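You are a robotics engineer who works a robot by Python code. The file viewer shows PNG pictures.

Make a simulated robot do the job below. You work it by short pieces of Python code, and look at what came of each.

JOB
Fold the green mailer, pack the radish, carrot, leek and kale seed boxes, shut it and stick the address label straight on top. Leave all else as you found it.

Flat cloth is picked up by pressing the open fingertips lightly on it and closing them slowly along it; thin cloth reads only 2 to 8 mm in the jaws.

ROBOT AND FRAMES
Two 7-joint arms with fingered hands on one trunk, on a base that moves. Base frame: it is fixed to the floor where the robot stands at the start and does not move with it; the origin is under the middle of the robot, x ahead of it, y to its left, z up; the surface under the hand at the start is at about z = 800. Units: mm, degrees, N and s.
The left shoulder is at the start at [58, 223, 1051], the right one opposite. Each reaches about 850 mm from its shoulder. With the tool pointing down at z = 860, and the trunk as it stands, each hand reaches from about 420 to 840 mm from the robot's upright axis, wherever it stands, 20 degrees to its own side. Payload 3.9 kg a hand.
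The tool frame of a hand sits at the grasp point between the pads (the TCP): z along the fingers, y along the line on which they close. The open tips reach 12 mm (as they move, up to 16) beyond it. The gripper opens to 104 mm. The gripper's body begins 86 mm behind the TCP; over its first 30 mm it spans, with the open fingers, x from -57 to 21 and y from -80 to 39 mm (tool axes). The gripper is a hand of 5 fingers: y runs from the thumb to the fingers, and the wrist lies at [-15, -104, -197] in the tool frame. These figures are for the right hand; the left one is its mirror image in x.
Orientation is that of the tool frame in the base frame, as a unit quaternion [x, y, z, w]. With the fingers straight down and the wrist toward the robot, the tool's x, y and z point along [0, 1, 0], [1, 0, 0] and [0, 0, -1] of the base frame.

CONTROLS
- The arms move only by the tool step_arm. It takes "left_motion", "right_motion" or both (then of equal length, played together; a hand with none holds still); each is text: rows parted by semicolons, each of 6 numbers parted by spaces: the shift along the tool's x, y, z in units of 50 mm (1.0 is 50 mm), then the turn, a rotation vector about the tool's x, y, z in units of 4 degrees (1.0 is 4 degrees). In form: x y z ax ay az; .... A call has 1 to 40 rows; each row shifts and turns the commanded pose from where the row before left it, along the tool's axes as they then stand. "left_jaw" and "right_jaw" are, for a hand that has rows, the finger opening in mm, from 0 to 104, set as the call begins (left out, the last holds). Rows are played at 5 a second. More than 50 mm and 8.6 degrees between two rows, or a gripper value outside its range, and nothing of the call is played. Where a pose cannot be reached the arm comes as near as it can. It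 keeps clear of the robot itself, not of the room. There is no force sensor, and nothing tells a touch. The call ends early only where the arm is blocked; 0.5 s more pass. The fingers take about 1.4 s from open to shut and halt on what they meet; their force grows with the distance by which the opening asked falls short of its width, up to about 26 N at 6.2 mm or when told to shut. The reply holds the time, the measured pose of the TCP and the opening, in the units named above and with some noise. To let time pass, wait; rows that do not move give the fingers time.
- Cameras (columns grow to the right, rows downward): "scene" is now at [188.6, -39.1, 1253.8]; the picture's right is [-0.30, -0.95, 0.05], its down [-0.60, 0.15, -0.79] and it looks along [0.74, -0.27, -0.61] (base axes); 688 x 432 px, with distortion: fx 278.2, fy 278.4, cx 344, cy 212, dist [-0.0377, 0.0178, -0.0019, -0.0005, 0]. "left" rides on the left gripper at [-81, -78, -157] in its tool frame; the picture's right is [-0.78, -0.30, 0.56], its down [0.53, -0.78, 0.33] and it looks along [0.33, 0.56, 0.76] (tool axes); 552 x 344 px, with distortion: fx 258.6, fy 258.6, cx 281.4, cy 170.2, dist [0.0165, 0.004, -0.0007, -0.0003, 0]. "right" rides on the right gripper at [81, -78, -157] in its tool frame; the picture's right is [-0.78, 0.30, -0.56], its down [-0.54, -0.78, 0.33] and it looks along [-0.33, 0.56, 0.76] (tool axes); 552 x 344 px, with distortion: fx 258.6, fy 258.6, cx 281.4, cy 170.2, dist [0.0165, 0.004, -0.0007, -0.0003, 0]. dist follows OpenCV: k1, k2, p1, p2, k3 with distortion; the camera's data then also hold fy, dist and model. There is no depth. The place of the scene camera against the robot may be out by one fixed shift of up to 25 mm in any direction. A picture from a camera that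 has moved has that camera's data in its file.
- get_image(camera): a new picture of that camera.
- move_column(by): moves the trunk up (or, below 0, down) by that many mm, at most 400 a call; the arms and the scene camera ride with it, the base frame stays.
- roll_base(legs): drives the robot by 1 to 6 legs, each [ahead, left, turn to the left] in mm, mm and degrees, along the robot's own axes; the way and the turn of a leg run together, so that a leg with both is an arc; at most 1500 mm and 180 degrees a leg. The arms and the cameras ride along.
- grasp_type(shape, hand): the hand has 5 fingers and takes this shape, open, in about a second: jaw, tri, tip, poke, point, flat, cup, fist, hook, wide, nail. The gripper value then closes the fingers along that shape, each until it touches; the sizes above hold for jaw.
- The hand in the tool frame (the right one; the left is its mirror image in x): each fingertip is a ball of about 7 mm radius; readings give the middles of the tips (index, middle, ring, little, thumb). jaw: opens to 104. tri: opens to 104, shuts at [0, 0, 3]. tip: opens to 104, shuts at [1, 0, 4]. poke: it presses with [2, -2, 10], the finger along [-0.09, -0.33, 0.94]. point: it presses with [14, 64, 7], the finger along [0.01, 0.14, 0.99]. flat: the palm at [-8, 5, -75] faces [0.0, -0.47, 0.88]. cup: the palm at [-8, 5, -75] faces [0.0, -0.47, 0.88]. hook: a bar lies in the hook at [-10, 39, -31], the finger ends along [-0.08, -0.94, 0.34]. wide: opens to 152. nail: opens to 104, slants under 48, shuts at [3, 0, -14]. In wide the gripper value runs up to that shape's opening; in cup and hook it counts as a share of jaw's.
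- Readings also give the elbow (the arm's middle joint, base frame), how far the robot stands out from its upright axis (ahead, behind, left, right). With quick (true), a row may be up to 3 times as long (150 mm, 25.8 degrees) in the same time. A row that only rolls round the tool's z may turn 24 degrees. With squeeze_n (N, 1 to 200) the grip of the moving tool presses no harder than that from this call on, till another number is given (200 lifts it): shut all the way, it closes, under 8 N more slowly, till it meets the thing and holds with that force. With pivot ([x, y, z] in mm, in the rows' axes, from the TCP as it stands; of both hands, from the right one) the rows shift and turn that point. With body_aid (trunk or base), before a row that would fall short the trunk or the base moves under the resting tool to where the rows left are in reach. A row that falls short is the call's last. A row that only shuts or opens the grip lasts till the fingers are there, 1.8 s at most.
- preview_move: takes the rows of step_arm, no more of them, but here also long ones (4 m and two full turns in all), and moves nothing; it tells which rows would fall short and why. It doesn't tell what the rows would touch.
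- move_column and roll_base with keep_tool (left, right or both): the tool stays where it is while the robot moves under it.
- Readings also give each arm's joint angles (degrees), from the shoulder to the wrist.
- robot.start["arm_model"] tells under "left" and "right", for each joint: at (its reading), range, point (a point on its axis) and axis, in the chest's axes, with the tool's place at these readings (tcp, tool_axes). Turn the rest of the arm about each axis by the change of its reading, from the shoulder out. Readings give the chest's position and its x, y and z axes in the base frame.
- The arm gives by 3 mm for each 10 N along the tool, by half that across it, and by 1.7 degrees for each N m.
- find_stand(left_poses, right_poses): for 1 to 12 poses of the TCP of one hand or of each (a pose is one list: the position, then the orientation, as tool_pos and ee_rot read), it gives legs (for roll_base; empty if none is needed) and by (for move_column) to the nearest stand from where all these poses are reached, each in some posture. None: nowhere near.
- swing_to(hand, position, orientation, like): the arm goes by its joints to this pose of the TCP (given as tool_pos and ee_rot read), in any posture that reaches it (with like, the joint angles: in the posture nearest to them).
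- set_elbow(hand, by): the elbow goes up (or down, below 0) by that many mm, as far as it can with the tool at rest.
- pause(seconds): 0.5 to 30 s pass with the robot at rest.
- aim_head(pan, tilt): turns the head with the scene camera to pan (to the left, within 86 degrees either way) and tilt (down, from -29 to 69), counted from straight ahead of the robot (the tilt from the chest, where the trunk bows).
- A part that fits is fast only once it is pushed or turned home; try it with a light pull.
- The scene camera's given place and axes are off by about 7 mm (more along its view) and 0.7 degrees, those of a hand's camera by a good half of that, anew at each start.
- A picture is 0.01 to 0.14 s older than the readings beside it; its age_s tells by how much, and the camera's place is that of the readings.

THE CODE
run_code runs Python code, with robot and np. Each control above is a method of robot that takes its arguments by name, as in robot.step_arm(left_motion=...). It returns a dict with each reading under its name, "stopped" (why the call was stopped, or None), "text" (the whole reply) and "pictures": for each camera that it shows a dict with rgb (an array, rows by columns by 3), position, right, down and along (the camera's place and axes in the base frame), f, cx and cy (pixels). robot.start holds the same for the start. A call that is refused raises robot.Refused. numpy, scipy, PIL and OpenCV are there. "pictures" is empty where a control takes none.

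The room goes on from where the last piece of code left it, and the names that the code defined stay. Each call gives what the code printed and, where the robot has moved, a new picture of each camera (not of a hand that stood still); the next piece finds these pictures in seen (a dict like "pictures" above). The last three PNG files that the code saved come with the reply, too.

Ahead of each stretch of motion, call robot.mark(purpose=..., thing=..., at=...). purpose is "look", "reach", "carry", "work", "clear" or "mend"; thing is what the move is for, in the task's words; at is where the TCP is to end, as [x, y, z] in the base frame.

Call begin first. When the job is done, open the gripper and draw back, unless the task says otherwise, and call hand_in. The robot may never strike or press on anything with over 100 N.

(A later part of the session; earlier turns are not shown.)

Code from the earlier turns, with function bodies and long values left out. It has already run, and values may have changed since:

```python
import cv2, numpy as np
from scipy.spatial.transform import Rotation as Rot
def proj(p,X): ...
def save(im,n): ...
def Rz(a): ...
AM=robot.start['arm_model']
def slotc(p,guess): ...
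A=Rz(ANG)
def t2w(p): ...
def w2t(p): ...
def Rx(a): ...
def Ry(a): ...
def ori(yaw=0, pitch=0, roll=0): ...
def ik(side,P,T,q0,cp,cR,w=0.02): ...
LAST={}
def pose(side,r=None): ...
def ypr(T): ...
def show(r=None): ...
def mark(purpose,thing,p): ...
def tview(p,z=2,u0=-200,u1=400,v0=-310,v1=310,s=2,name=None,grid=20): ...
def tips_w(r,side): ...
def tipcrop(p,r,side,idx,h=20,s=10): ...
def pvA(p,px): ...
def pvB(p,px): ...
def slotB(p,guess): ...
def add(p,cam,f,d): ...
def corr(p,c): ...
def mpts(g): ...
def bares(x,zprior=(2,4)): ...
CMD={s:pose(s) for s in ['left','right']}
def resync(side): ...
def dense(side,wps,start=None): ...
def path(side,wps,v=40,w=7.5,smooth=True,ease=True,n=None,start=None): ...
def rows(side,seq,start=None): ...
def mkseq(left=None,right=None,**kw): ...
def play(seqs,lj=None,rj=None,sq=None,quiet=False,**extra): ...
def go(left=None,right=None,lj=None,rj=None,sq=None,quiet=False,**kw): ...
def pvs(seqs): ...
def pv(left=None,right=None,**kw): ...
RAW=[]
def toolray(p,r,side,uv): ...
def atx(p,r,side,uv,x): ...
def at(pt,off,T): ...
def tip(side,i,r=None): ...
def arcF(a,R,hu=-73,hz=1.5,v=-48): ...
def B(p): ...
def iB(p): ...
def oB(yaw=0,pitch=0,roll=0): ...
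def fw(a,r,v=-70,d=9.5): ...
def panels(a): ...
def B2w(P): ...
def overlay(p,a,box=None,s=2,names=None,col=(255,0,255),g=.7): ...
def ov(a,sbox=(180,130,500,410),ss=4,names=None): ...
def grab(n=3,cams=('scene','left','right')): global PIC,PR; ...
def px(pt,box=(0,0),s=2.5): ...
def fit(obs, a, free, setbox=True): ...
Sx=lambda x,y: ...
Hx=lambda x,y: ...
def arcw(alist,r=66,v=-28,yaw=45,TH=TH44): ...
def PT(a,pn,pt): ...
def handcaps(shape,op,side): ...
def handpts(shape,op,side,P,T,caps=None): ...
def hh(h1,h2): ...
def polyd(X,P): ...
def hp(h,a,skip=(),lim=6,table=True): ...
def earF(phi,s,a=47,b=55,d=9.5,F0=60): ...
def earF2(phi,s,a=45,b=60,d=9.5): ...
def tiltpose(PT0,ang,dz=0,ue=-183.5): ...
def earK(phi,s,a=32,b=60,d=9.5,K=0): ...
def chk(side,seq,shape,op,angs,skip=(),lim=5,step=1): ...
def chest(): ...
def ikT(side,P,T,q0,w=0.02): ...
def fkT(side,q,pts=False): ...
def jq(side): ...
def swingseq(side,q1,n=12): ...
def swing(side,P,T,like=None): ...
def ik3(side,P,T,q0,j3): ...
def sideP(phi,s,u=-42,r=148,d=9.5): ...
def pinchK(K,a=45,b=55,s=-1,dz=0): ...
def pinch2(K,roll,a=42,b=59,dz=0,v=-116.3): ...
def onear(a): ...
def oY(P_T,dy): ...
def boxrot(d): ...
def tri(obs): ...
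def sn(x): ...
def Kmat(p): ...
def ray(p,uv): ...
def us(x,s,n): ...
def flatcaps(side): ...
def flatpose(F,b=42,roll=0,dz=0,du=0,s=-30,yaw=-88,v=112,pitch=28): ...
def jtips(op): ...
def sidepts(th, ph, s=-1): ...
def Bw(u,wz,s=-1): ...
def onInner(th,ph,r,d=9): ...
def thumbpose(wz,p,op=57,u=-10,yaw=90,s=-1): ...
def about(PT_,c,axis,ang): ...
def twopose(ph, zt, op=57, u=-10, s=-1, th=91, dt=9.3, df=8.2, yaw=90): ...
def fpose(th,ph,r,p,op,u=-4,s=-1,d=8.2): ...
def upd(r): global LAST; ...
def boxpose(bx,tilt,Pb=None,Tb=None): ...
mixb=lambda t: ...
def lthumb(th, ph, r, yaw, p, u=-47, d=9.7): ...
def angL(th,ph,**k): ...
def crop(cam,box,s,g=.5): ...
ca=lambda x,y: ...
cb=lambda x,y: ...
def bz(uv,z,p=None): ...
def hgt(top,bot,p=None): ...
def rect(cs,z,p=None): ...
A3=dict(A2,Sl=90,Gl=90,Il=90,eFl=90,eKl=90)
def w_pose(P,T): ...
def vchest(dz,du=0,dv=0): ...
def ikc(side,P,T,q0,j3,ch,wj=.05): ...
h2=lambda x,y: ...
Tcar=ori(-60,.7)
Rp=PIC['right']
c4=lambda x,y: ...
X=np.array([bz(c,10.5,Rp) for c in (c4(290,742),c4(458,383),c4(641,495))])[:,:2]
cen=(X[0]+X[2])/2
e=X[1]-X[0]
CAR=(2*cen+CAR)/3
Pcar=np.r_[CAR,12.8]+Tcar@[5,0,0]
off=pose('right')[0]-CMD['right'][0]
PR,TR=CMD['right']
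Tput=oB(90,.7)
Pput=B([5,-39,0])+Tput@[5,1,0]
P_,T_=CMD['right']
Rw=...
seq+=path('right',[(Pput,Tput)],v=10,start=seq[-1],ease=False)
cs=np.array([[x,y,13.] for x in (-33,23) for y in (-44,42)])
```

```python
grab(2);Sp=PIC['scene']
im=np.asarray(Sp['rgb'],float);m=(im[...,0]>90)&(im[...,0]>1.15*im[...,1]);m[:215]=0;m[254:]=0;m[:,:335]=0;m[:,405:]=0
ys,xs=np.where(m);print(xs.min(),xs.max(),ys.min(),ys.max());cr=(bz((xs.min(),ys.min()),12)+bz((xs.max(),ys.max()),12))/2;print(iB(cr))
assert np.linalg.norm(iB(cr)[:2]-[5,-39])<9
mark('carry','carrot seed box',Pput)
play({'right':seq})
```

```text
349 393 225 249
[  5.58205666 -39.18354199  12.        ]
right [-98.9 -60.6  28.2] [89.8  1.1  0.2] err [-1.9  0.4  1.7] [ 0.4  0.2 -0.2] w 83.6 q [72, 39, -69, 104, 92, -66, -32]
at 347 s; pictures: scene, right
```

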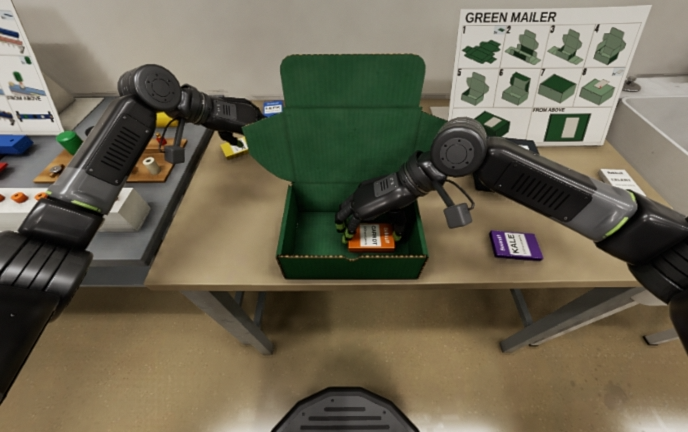

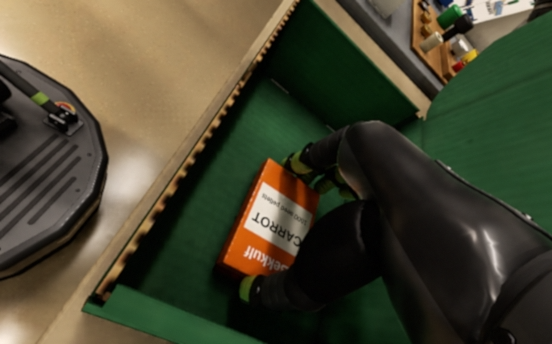

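```python
P_,T_=CMD['right']
KAL=np.array([-112.8,-341.]);Tkal=ori(-7,.7);Pkal=np.r_[KAL,13]+Tkal@[5,0,0]
Rw=[(P_+[0,0,35],T_),(P_+[-2,-6,82],T_),(np.array([-112,-170,132.]),ori(58,1)),(Pkal+[0,0,122],Tkal)]
seq=[(P_-[0,0,3],T_),(P_-[0,0,3],T_)];seq+=path('right',Rw,v=40,start=seq[-1])
pvs({'right':seq});chk('right',seq[2:],'jaw',98,A3,lim=8)
mark('clear','carrot seed box',Rw[-1][0])
play({'right':seq},rj=98)
upd(robot.grasp_type(shape='tip',hand='left'));show()
print(LAST['left_fingertips'],LAST['stands out'])
```

```text
19 rows: every row is in reach
right fingertips at the last pose, as now bent (base frame): [[462.0, -381.0, 928.0], [453.0, -396.0, 930.0], [446.0, -411.0, 935.0], [440.0, -424.0, 949.0], [373.0, -345.0, 931.0]]
right [-112.9 -334.5  135.5] [-6.6  0.5  0.1] err [-0.7  1.6  0.5] [0.1 0.2 0.4] w 95.4 q [79, 81, -60, 131, 65, -79, 56]
left [134.  204.2  65.6] [-81.4   0.2  29.1] tip 93.5 q [66, 32, -37, 71, 73, -70, -71] elb [-240.  383.  152.]
right [-113.1 -334.9  135.7] [-7.   0.5 -0.1] jaw 95.4 q [79, 81, -60, 131, 65, -80, 56] elb [-430. -548.  272.]
[[0.3, 58.1, 2.2], [9.3, -2.4, -42.6], [24.7, -8.3, -52.3], [36.3, -8.3, -56.2], [-0.3, -58.9, 1.5]] [710.0, 412.0, 462.0, 615.0]
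at 352 s; pictures: scene, right, left
```

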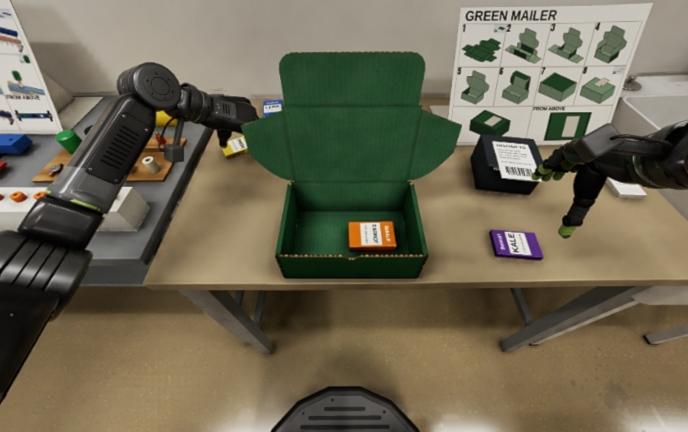

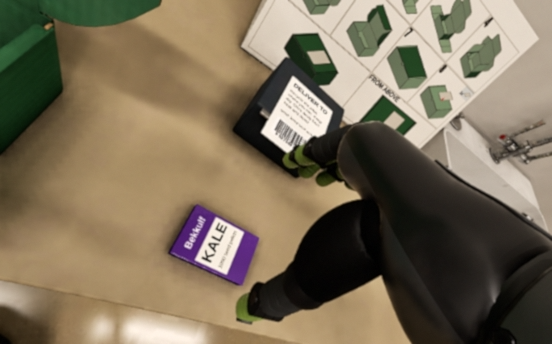

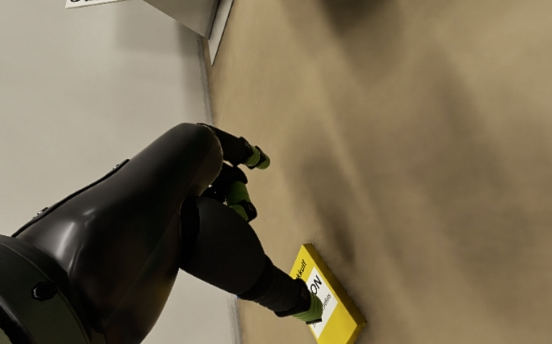

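```python
grab(4);Sp=PIC['scene'];Rp_k=PIC['right']
crop('scene',(0,100,240,340),5,.8).save('a.png');crop('right',(150,40,370,300),4,.9).save('b.png')
e=np.array(LAST['left_elbow']);print(proj(Sp,e[None]),np.linalg.norm(e-Sp['position']))
```

```text
[[ 24.17133047 278.74143929]] 523.4103043157036
at 360 s; pictures: a.png, b.png
```

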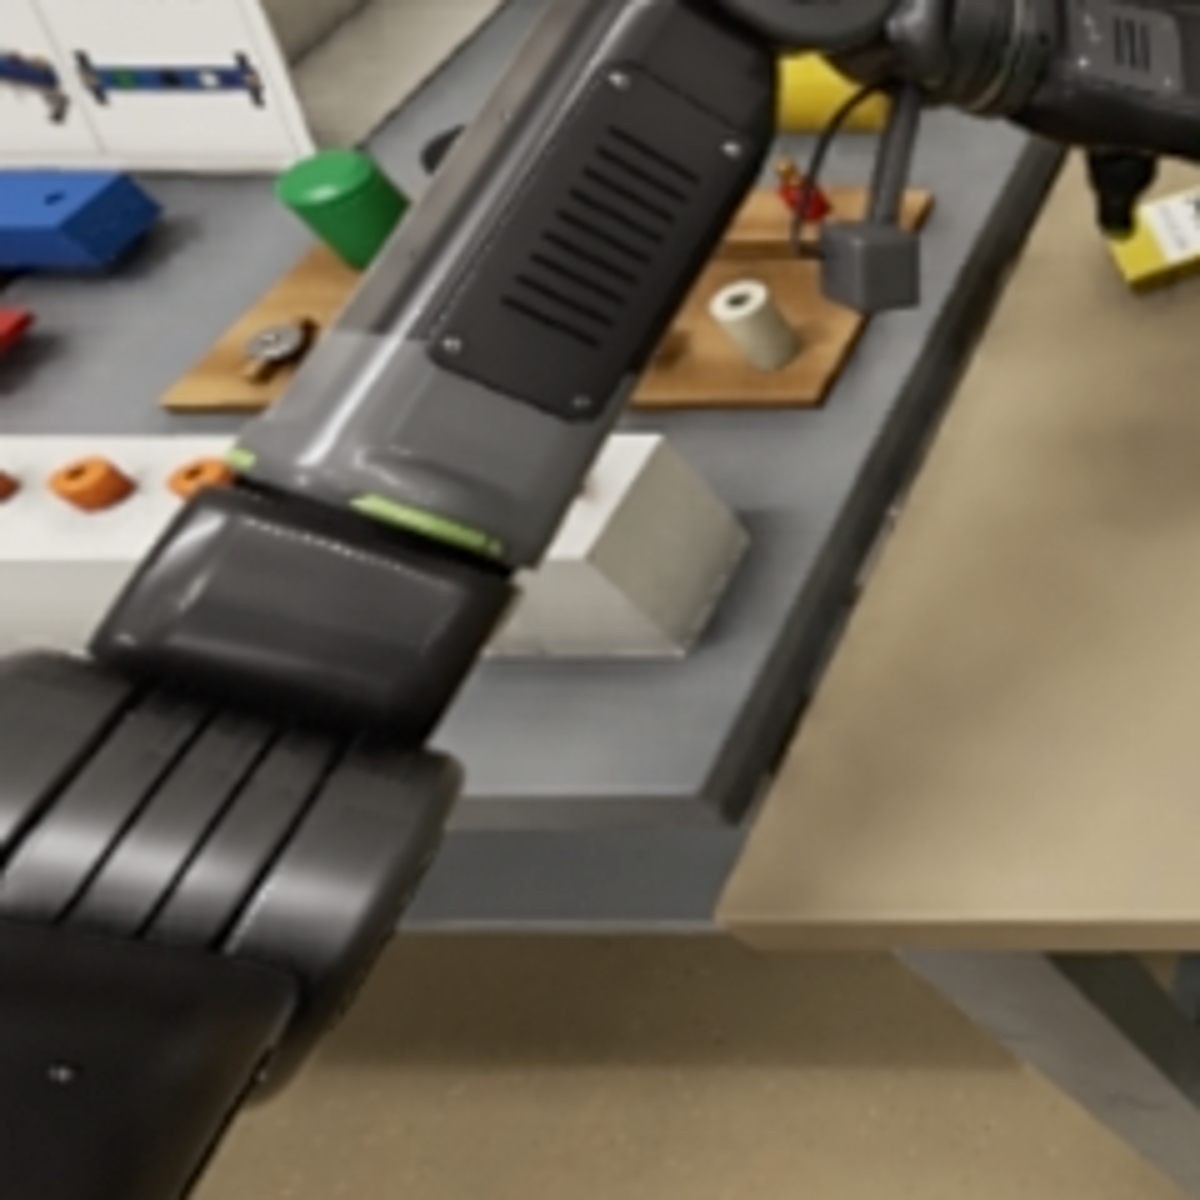

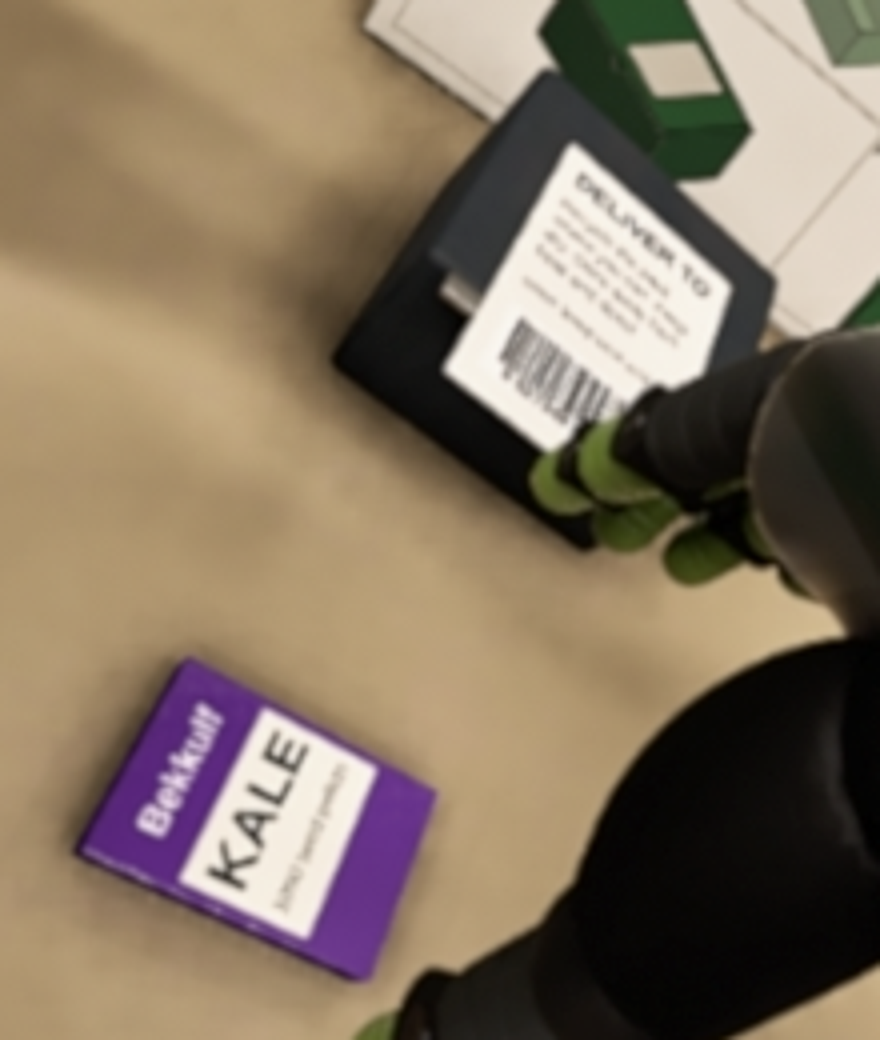

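```python
c5=lambda x,y:np.array([(x+.5)/5-.5,100+(y+.5)/5-.5])
S0=[p_ for p_,l_ in RAW if l_['chest position'][2]>1180][-1]['scene']
S0=[p_['scene'] for p_,l_ in RAW if abs(l_['clock']-290)<1.2][-1]
for a_,b_ in [(c5(660,436),(171,234)),(c5(585,560),(165,251)),(c5(750,538),(182,251)),(c5(685,655),(170,271))]: print(tri([(Sp,a_),(S0,b_)]))
for zb in (0,15,25):
    b=bz(c5(685,655),zb);zs=np.arange(20,130);d=[np.linalg.norm(bz(c5(585,560),z)[:2]-b[:2]) for z in zs];print(zb,b.round(0),zs[np.argmin(d)],round(min(d),1))
def jpts(side,q,ch=None):
    cp,cR=ch or chest();M=AM[side];R=np.eye(3);t=np.zeros(3);out=[]
    for i in range(7):
        p=R@np.array(M['point'][i])+t;a=R@np.array(M['axis'][i]);out.append((w2t(cp+cR@p),A.T@cR@a))
        Ri=Rot.from_rotvec(a*np.radians(q[i]-M['at'][i])).as_matrix();R=Ri@R;t=Ri@(t-p)+p
    return out
J=jpts('left',LAST['left_joint angles']);print([(p.round(0),a.round(2)) for p,a in J])
c4=lambda x,y:np.array([150+(x+.5)/4-.5,40+(y+.5)/4-.5])
KAL2=rect([c4(80,845),c4(188,657),c4(437,793),c4(368,980)],10.5,Rp_k)
```

```text
(array([-23.71292678, 392.22964882,  85.41632409]), [1.1, 1.1])
(array([-98.54031196, 363.7484535 , 112.46243903]), [4.7, 4.7])
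(array([-30.99253017, 386.10266796,  30.67142923]), [2.6, 2.6])
(array([-68.1107523 , 414.64720575,   0.22889408]), [2.9, 2.9])
0 [-65. 415.   0.] 63 0.2
15 [-75. 401.  15.] 76 0.2
25 [-82. 392.  25.] 85 0.3
[(array([-493.,  151.,  285.]), array([-0.01, -1.  ,  0.  ])), (array([-493.,  220.,  285.]), array([ 0.51, -0.  ,  0.86])), (array([-421.,  271.,  242.]), array([-0.73, -0.52,  0.44])), (array([-240.,  381.,  153.]), array([ 0.05, -0.68, -0.73])), (array([-145.,  363.,  175.]), array([-0.88,  0.32, -0.35])), (array([ 36., 297., 247.]), array([-0.44, -0.83,  0.34])), (array([ 63., 268., 208.]), array([-0.48,  0.54,  0.69]))]
[[-136.0, -296.0], [-83.0, -303.0], [-93.0, -386.0], [-147.0, -379.0]] c [-114.8 -341.2] len 54.1 83.7 ang -7.5 -97.3
at 360 s; pictures: none, as the robot has not moved
```

```python
LEK=np.array([366.,195.5]);Tlek=ori(-81,.3,30);Plek=np.r_[LEK,10.5]
mark('reach','leek seed box',Plek)
upd(robot.set_elbow(hand='left',by=90));show()
J=jpts('left',LAST['left_joint angles']);print([(p.round(0),a.round(2)) for p,a in J][2:])
assert J[3][0][2]>205
XY0=list(LAST['robot x, y, heading'])
upd(robot.roll_base(legs=[[175,0,0]]));resync('left');resync('right');show();print(XY0,LAST['robot x, y, heading'])
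grab(3);crop('left',(180,100,400,340),4,.9).save('b.png');Lp=PIC['left']
```

```text
left [135.1 205.4  65.6] [-81.2   0.3  29. ] tip 93.7 q [84, 42, -75, 71, 98, -50, -70] elb [-240.  421.  233.]
right [-113.2 -334.7  135.6] [-7.   0.5 -0.1] jaw 95.4 q [79, 81, -60, 131, 65, -80, 56] elb [-432. -550.  276.]
[(array([-422.,  285.,  269.]), array([-0.73, -0.66,  0.16])), (array([-241.,  423.,  234.]), array([-0.05, -0.19, -0.98])), (array([-146.,  394.,  235.]), array([-0.88,  0.47, -0.05])), (array([ 35., 298., 245.]), array([-0.46, -0.83,  0.33])), (array([ 62., 268., 207.]), array([-0.48,  0.54,  0.7 ]))]
left [309.6 204.2  65.6] [-81.3   0.1  29.1] tip 93.7 q [84, 42, -75, 71, 98, -50, -70] elb [-66. 421. 235.]
right [  61.5 -336.5  136.6] [-7.   0.7 -0. ] jaw 95.4 q [79, 81, -60, 131, 65, -80, 56] elb [-254. -548.  274.]
[107.6, 81.5, -18.0] [272.7, 31.0, -18.3]
at 369 s; pictures: scene, right, left, b.png
```

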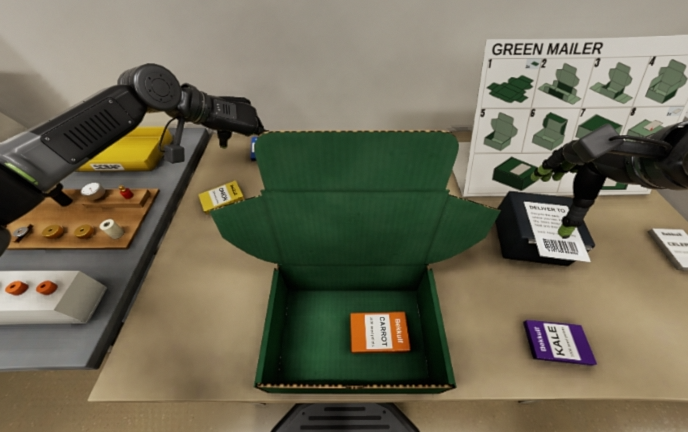

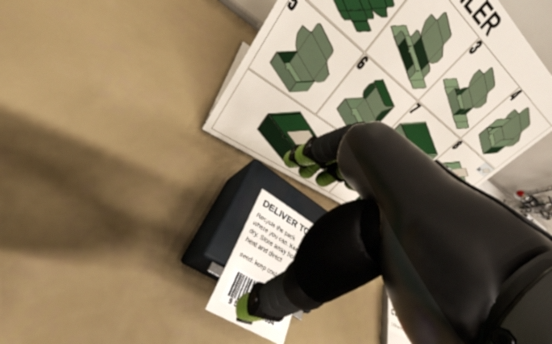

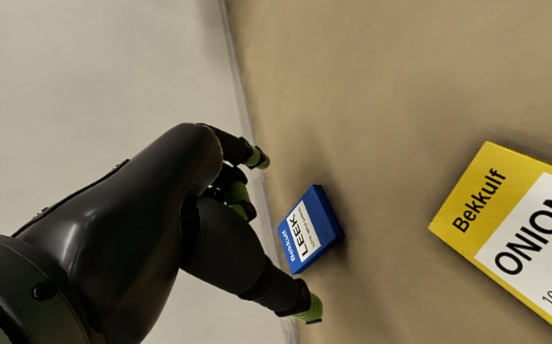

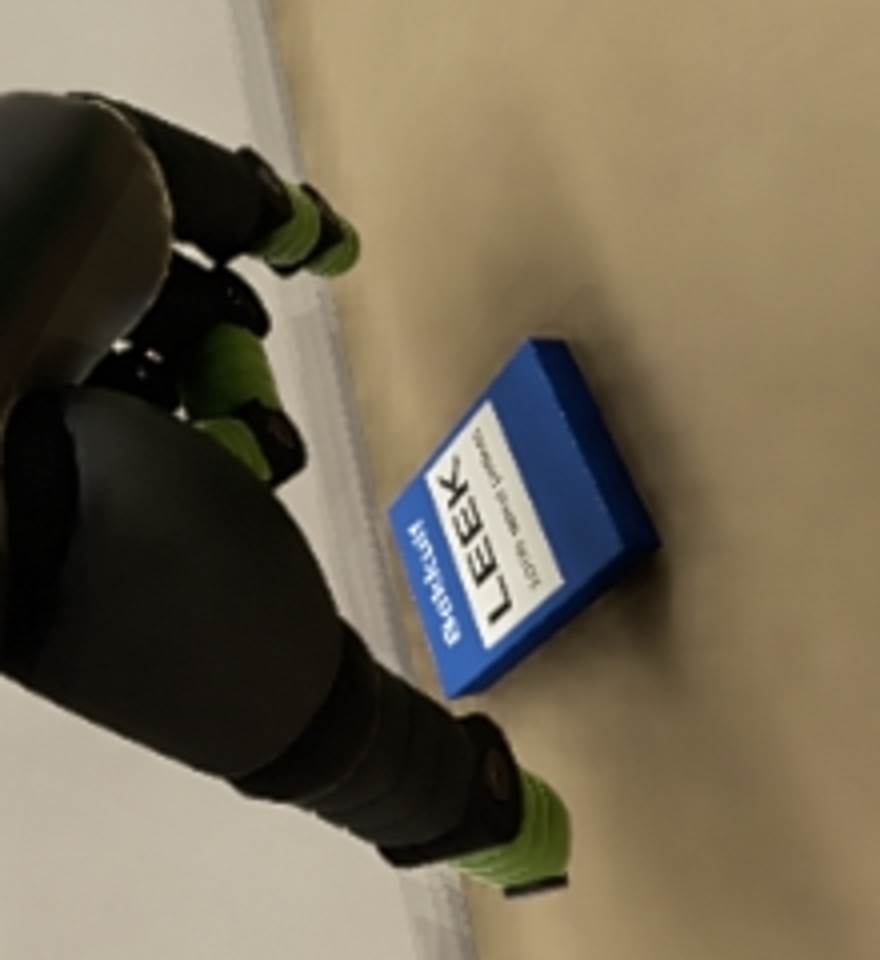

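```python
S_near=PIC['scene'];R_near=PIC['right']
c4=lambda x,y:np.array([180+(x+.5)/4-.5,100+(y+.5)/4-.5])
print(hgt(c4(531,340),c4(565,340),Lp),hgt(c4(630,548),c4(662,546),Lp))
LEK2=rect([c4(630,548),c4(448,698),c4(388,513),c4(531,340)],11,Lp)
assert np.linalg.norm(LEK2-LEK)<10
LEK=(2*LEK2+LEK)/3
Tlek=ori(-81,0,30)
pin=np.r_[LEK-2*np.array([np.cos(.157),np.sin(.157)]),8.6]
Plek,_=at(pin,[0,0,3.3],Tlek);print(Plek)
Lw=[(Plek+[-10,0,24],Tlek),(Plek,Tlek)]
pv(Lw,v=16)
go(Lw,lj=76,v=16)
print(LAST['left_fingertips'],[ (pose('left')[0]+pose('left')[1]@np.array(t)).round(1) for t in LAST['left_fingertips']]);show()
```

```text
(np.float64(11.0), np.float64(0.3)) (np.float64(9.5), np.float64(0.3))
[[318.0, 218.0], [401.0, 231.0], [410.0, 178.0], [327.0, 165.0]] c [364. 198.] len 83.9 54.1 ang 8.7 -80.1
[361.09409564 196.58753041  11.45788383]
7 rows: every row is in reach
left fingertips at the last pose, as now bent (base frame): [[1022.0, -63.0, 810.0], [1015.0, 1.0, 857.0], [1025.0, 4.0, 872.0], [1032.0, 4.0, 883.0], [1040.0, 54.0, 810.0]]
left [360.2 198.2  12.1] [-81.2  -0.3  30. ] err [-0.9  1.6  0.6] [ 0.3  0.1 -0.2] w 76.6 q [81, 30, -72, 50, 101, -49, -84]
[[-0.2, 45.0, 3.7], [8.4, -3.6, -47.4], [25.4, -7.3, -55.5], [37.5, -7.7, -61.8], [0.6, -45.2, 2.3]] [array([368.8, 154. ,   8.6]), array([343.5, 199. ,  57.4]), array([353.5, 204.2,  72.9]), array([360.7, 205.7,  84.4]), array([354.9, 243.1,  10.6])]
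left [360.2 198.2  12.1] [-81.2  -0.3  30. ] tip 76.6 q [81, 30, -72, 50, 101, -49, -84] elb [-33. 363. 209.]
right [  62.  -336.7  136.2] [-7.   0.5 -0.1] jaw 95.4 q [79, 81, -60, 131, 65, -80, 56] elb [-254. -548.  274.]
at 373 s; pictures: scene, left
```

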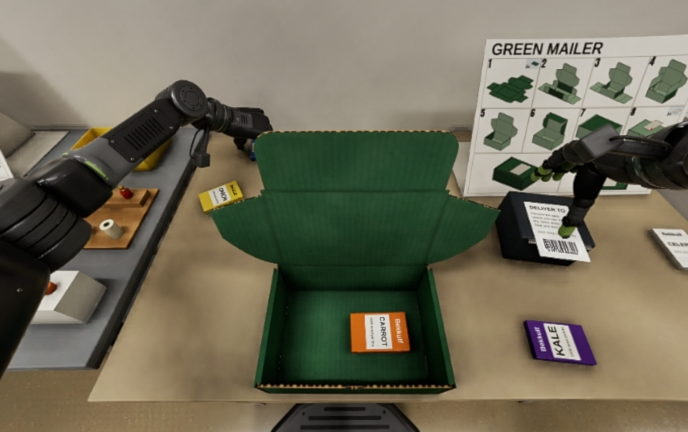

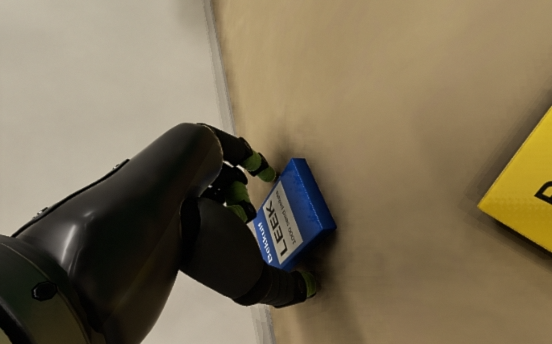

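```python
Tlek=ori(-81,1,30);Plek=Plek-[0,1,1]
go([(Plek,Tlek)],lj=0,sq=12,n=1)
print(LAST['left_fingertips'])
assert 47<LAST['left_grip_width']<58
mark('carry','leek seed box',B([0,56,15]))
go([(Plek+[-2,0,18],Tlek),(Plek+[-40,22,75],Tlek),(np.array([270,262,135.]),ori(-84,1,30))],v=30)
print(LAST['left_fingertips']);show()
grab(3);crop('left',(180,100,400,340),4,.9).save('b.png');Lp=PIC['left']
```

```text
left [360.4 197.9  12.1] [-81.1   1.1  30. ] err [-0.7  2.3  1.6] [-0.1  0.  -0.1] w 61.1 q [80, 30, -71, 49, 102, -49, -85]
[[0.4, 36.8, 4.3], [8.4, -3.6, -47.4], [25.4, -7.3, -55.5], [37.5, -7.7, -61.8], [0.7, -39.6, 2.7]]
Traceback (most recent call last):
  File "code158", line 4, in <module>
    assert 47<LAST['left_grip_width']<58
           ^^^^^^^^^^^^^^^^^^^^^^^^^^^^^
AssertionError
at 374 s; pictures: scene, left
```

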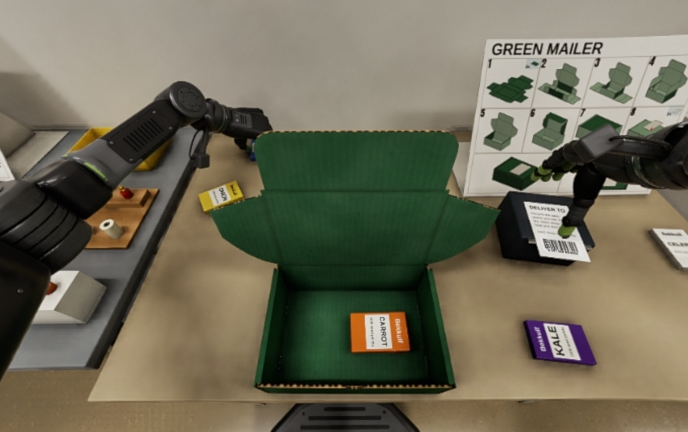

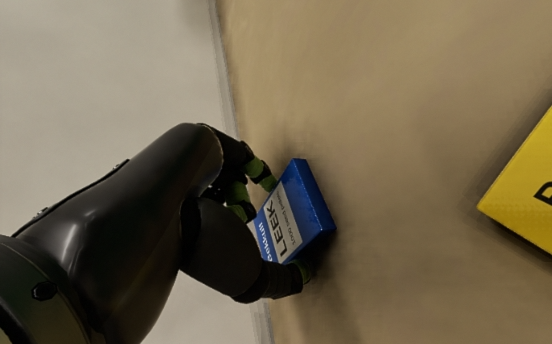

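```python
mark('reach','leek seed box',Plek)
Plek=Plek+[0,1,1.5]
go([(Plek,Tlek)],lj=0,sq=18,n=2)
print(LAST['left_fingertips'])
```

```text
left [361.3 197.2  12.2] [-81.1   0.9  30. ] err [0.2 0.6 0.2] [ 0.1  0.1 -0.1] w 47.0 q [80, 30, -71, 49, 102, -49, -86]
[[0.4, 29.4, 3.5], [9.2, -3.5, -52.8], [23.8, -6.9, -60.8], [36.1, -8.5, -66.2], [0.9, -33.9, 3.2]]
at 375 s; pictures: scene, left
```

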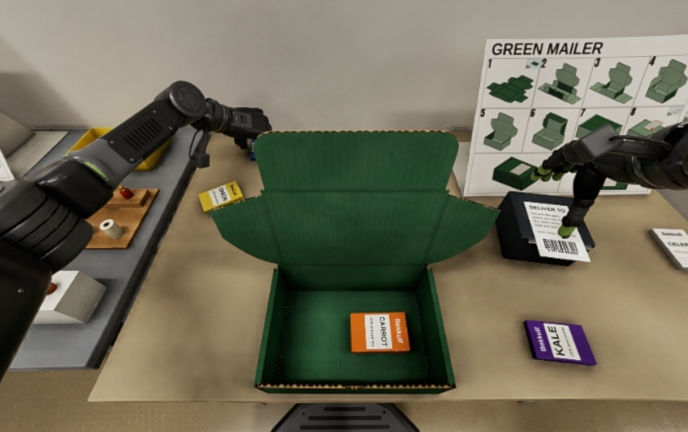

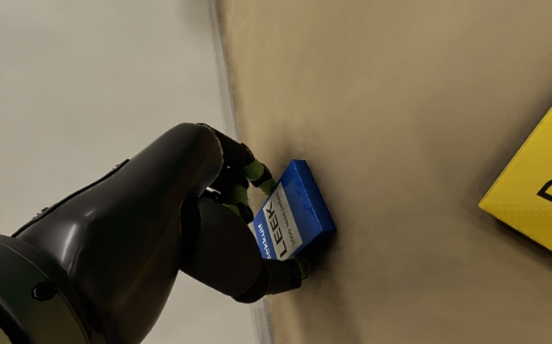

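```python
mark('carry','leek seed box',B([0,56,15]))
go([(Plek+[-2,0,18],Tlek),(Plek+[-18,18,70],Tlek),(np.array([320,250,135.]),ori(-84,1,30))],v=28)
print(LAST['left_fingertips']);show()
J=jpts('left',LAST['left_joint angles']);print([(p.round(0),a.round(2)) for p,a in J][2:])
grab(3);crop('left',(180,100,400,340),4,.9).save('b.png');Lp=PIC['left']
```

```text
left [320.6 251.7 136.1] [-84.2   0.9  29.7] err [0.6 1.7 1.1] [ 0.   0.3 -0.2] w 46.4 q [90, 43, -69, 63, 104, -62, -80]
[[0.8, 30.1, 4.4], [8.3, -3.0, -59.2], [24.6, -4.9, -64.0], [37.3, -6.6, -69.8], [0.9, -33.9, 3.2]]
left [320.6 251.7 136.1] [-84.2   0.9  29.7] tip 46.4 q [90, 43, -69, 63, 104, -62, -80] elb [-64. 424. 258.]
right [  62.8 -336.5  135.3] [-7.   0.5 -0.1] jaw 95.4 q [79, 81, -60, 131, 65, -80, 56] elb [-254. -550.  272.]
[(array([-246.,  286.,  276.]), array([-0.73, -0.67,  0.1 ])), (array([-65., 427., 259.]), array([ 0.11, -0.26, -0.96])), (array([ 32., 415., 273.]), array([-0.93,  0.31, -0.19])), (array([224., 351., 313.]), array([-0.37, -0.82,  0.44])), (array([249., 320., 276.]), array([-0.46,  0.57,  0.68]))]
at 377 s; pictures: scene, left, b.png
```

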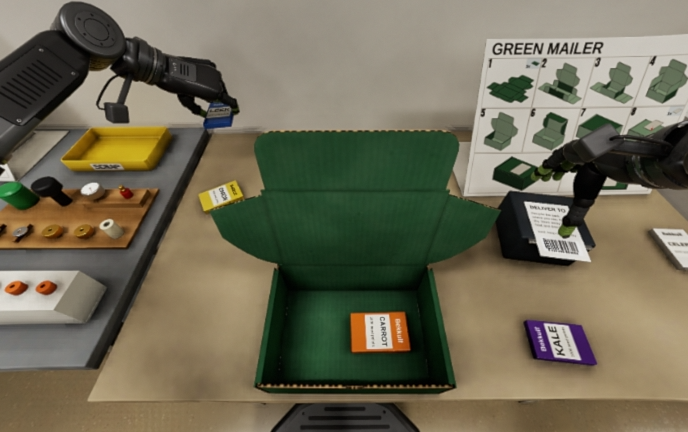

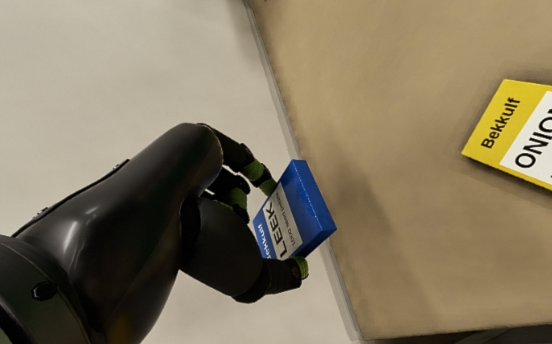

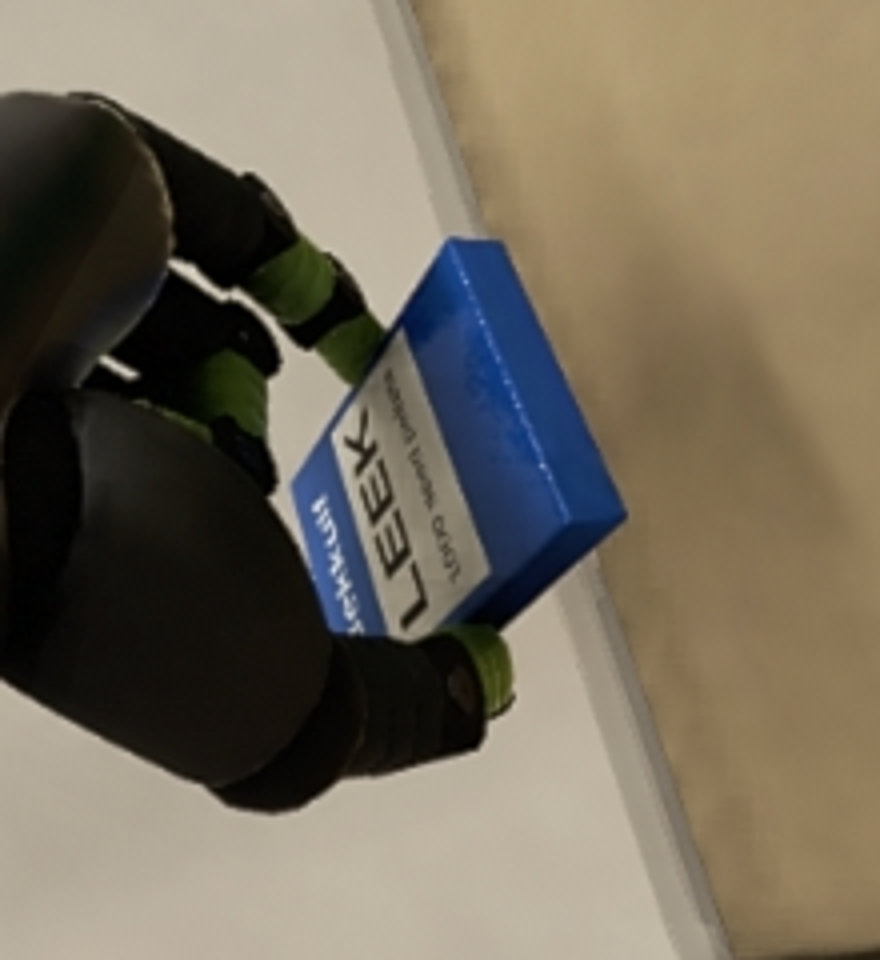

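```python
Dn=lambda a:np.array([np.cos(np.radians(a)),np.sin(np.radians(a))])
def lidfr(lam,Kk):
    return np.array([76.5,1.5])+80.5*Dn(Kk),np.array([-Dn(lam)[0],Dn(lam)[1]]),np.array([-Dn(lam)[1],-Dn(lam)[0]])
def flapP(lam,Kk,f,s,sd=-1,h=58):
    H,e,m=lidfr(lam,Kk);p=H+s*e+h*Dn(f)[1]*m;return B([p[0],sd*(107+h*Dn(f)[0]),p[1]])
def flappose(lam,Kk,f,psi,rho,sd=-1,s=105,h=58):
    return at(flapP(lam,Kk,f,s,sd,h),[0,0,3.5],oB(sd*psi,0,-sd*rho))
def tuckP(lam,Kk,t,r,d,v):
    H,e,m=lidfr(lam,Kk);a=lam-t;e2=np.array([-Dn(a)[0],Dn(a)[1]]);n2=np.array([Dn(a)[1],Dn(a)[0]]);p=H+149.5*e+r*e2+d*n2;return B([p[0],v,p[1]])
tests={'Rf0':('right',flappose(96.5,83.5,0,15,45)),'Rf100':('right',flappose(94,84,100,62,45)),'Rl40':('right',flappose(40,85,100,62,45)),
'Lf0':('left',flappose(96.5,83.5,0,15,45,1)),'Ll40':('left',flappose(40,85,100,62,45,1)),
'Rt0':('right',at(tuckP(38,85,15,64,10,-10),jtips(58)[0],oB(0,30))),'Rt1':('right',at(tuckP(24,87,108,48,10,-10),jtips(58)[0],oB(0,45))),
'Lanch':('left',(B([90,10,50]),oB(-90,10))),'Rlab':('right',(np.array([5,-366,78.]),ori(-9,70))),'Rstick':('right',(B([-45,0,92]),ori(0,60)))}
for du in (-175,-240,-290,-340):
  for dz in (-100,0):
    ch=vchest(dz,du);print(du,dz)
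    for k,(sd,(P,T)) in tests.items():
        sg=1 if sd=='right' else -1
        best=min([ikc(sd,P,T,q0,-60,ch) for q0 in ([40,40,-60,100,60,-50,0],[40,40,-60,100,0,-50,50*sg],[20,50,-60,110,120,-40,-60],[20,30,-60,110,-40,-30,90])],key=lambda x:x[1])
        print('   ',k,best[0],best[1],end='\n' if k in('Ll40','Rstick') else ' ')
```

```text
-175 -100
    Rf0 [78, 65, -60, 116, 67, -52, 83] 0.0     Rf100 [98, 36, -83, 134, 41, -115, 160] 0.0     Rl40 [22, 1, -38, 144, -40, -115, 87] 5.0     Lf0 [78, 59, -60, 118, 59, -57, 92] 0.0     Ll40 [22, -5, -44, 140, -47, -115, 88] 0.0
    Rt0 [117, 19, -88, 143, 48, -115, 113] 0.0     Rt1 [22, 9, -60, 142, -50, -89, 40] 0.0     Lanch [73, 22, -60, 77, 95, -69, -46] 0.0     Rlab [33, 68, -60, 111, -66, -63, 125] 0.0     Rstick [8, 13, -60, 132, -74, -65, 60] 0.0
-175 0
    Rf0 [57, 60, -60, 108, 56, -41, 81] 0.0     Rf100 [50, 30, -60, 128, 2, -112, 133] 0.0     Rl40 [26, 30, -60, 133, -19, -107, 131] 0.0     Lf0 [57, 55, -60, 111, 48, -47, 89] 0.0     Ll40 [24, 19, -60, 129, -27, -109, 126] 0.0
    Rt0 [39, 11, -60, 140, -22, -114, 49] 0.0     Rt1 [10, 18, -60, 127, -55, -74, 61] 0.0     Lanch [60, 15, -60, 60, 94, -65, -62] 0.0     Rlab [24, 54, -60, 88, 100, 61, -43] 0.0     Rstick [3, 17, -60, 113, -83, -61, 84] 0.0
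-240 -100
    Rf0 [79, 56, -60, 101, 69, -52, 74] 0.0     Rf100 [78, 30, -61, 122, 23, -115, 135] 0.0     Rl40 [36, 13, -39, 134, -20, -115, 103] 0.0     Lf0 [79, 51, -60, 103, 62, -56, 82] 0.0     Ll40 [34, 3, -42, 130, -31, -115, 99] 0.0
    Rt0 [94, 22, -74, 134, 28, -115, 86] 0.0     Rt1 [38, 16, -60, 133, -36, -91, 52] 0.0     Lanch [79, 13, -60, 54, 99, -72, -60] 0.0     Rlab [41, 60, -60, 99, -65, -55, 125] 0.0     Rstick [23, 16, -60, 125, -63, -69, 64] 0.0
-240 0
    Rf0 [62, 51, -60, 92, 63, -41, 70] 0.0     Rf100 [55, 29, -60, 115, 6, -102, 132] 0.0     Rl40 [36, 30, -60, 122, -10, -101, 134] 0.0     Lf0 [62, 47, -60, 95, 54, -45, 78] 0.0     Ll40 [34, 21, -60, 118, -16, -104, 131] 0.0
    Rt0 [49, 17, -60, 130, -9, -105, 59] 0.0     Rt1 [22, 19, -60, 119, -45, -73, 66] 0.0     Lanch [71, 0, -60, 21, 103, -70, -84] 0.0     Rlab [32, 46, -60, 75, 98, 54, -39] 0.0     Rstick [14, 17, -60, 106, -75, -61, 86] 0.0
-290 -100
    Rf0 [81, 48, -60, 88, 72, -52, 67] 0.0     Rf100 [78, 28, -60, 111, 21, -107, 131] 0.0     Rl40 [60, 30, -60, 125, 7, -111, 133] 0.0     Lf0 [81, 44, -60, 90, 64, -54, 74] 0.0     Ll40 [51, 15, -51, 121, -10, -115, 119] 0.0
    Rt0 [80, 18, -60, 125, 15, -111, 66] 0.0     Rt1 [46, 18, -60, 125, -29, -87, 59] 0.0     Lanch [88, -2, -60, 15, 104, -77, -80] 0.0     Rlab [46, 53, -60, 88, -66, -49, 127] 0.0     Rstick [32, 17, -60, 118, -57, -69, 69] 0.0
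-290 0
    Rf0 [65, 43, -60, 78, 69, -41, 59] 0.0     Rf100 [58, 26, -60, 104, 8, -95, 130] 0.0     Rl40 [41, 28, -60, 113, -6, -95, 134] 0.0     Lf0 [65, 40, -60, 81, 60, -43, 69] 0.0     Ll40 [41, 20, -60, 109, -11, -99, 132] 0.0
    Rt0 [54, 19, -60, 121, -3, -97, 61] 0.0     Rt1 [30, 19, -60, 111, -40, -70, 69] 0.0     Lanch [75, -5, -60, 7, 105, -66, -92] 29.3     Rlab [38, 39, -60, 62, 93, 50, -33] 0.0     Rstick [21, 16, -60, 99, -70, -59, 89] 0.0
-340 -100
    Rf0 [84, 40, -60, 72, 75, -51, 57] 0.0     Rf100 [80, 25, -60, 100, 20, -100, 127] 0.0     Rl40 [64, 29, -60, 115, 9, -104, 132] 0.0     Lf0 [84, 37, -60, 75, 68, -52, 65] 0.0     Ll40 [63, 20, -60, 111, 4, -108, 131] 0.0
    Rt0 [80, 19, -60, 116, 15, -101, 64] 0.0     Rt1 [52, 19, -60, 117, -23, -82, 63] 0.0     Lanch [90, -5, -59, 7, 104, -72, -85] 32.0     Rlab [52, 46, -60, 75, -70, -44, 131] 0.0     Rstick [39, 17, -60, 109, -52, -66, 73] 0.0
-340 0
    Rf0 [70, 35, -60, 61, 76, -41, 47] 0.0     Rf100 [62, 23, -60, 92, 9, -88, 128] 0.0     Rl40 [46, 26, -60, 103, -3, -89, 133] 0.0     Lf0 [69, 32, -60, 64, 67, -41, 56] 0.0     Ll40 [46, 19, -60, 99, -7, -92, 132] 0.0
    Rt0 [58, 19, -60, 111, 0, -89, 62] 0.0     Rt1 [36, 18, -60, 102, -36, -66, 72] 0.0     Lanch [75, -5, -58, 7, 103, -60, -93] 62.6     Rlab [45, 30, -60, 43, 84, 46, -23] 0.0     Rstick [28, 14, -60, 90, -67, -57, 92] 0.0
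at 377 s; pictures: none, as the robot has not moved
```

```python
mark('carry','leek seed box',B([2,-40,34]))
upd(robot.roll_base(legs=[[-230,0,0]]));resync('left');resync('right');show();print(LAST['robot x, y, heading'])
grab(4);ov(A3,sbox=(200,30,520,310));Sp=PIC['scene'];Rp=PIC['right'];Lp=PIC['left']
```

```text
left [ 86.4 253.  135.8] [-84.1   0.9  29.7] tip 47.0 q [90, 43, -69, 63, 104, -62, -80] elb [-297.  427.  257.]
right [-169.9 -335.2  135.2] [-7.   0.5 -0.1] jaw 95.4 q [79, 81, -60, 131, 65, -80, 56] elb [-491. -544.  275.]
[55.5, 100.2, -18.0]
at 380 s; pictures: scene, right, left, a.png, b.png, c.png
```

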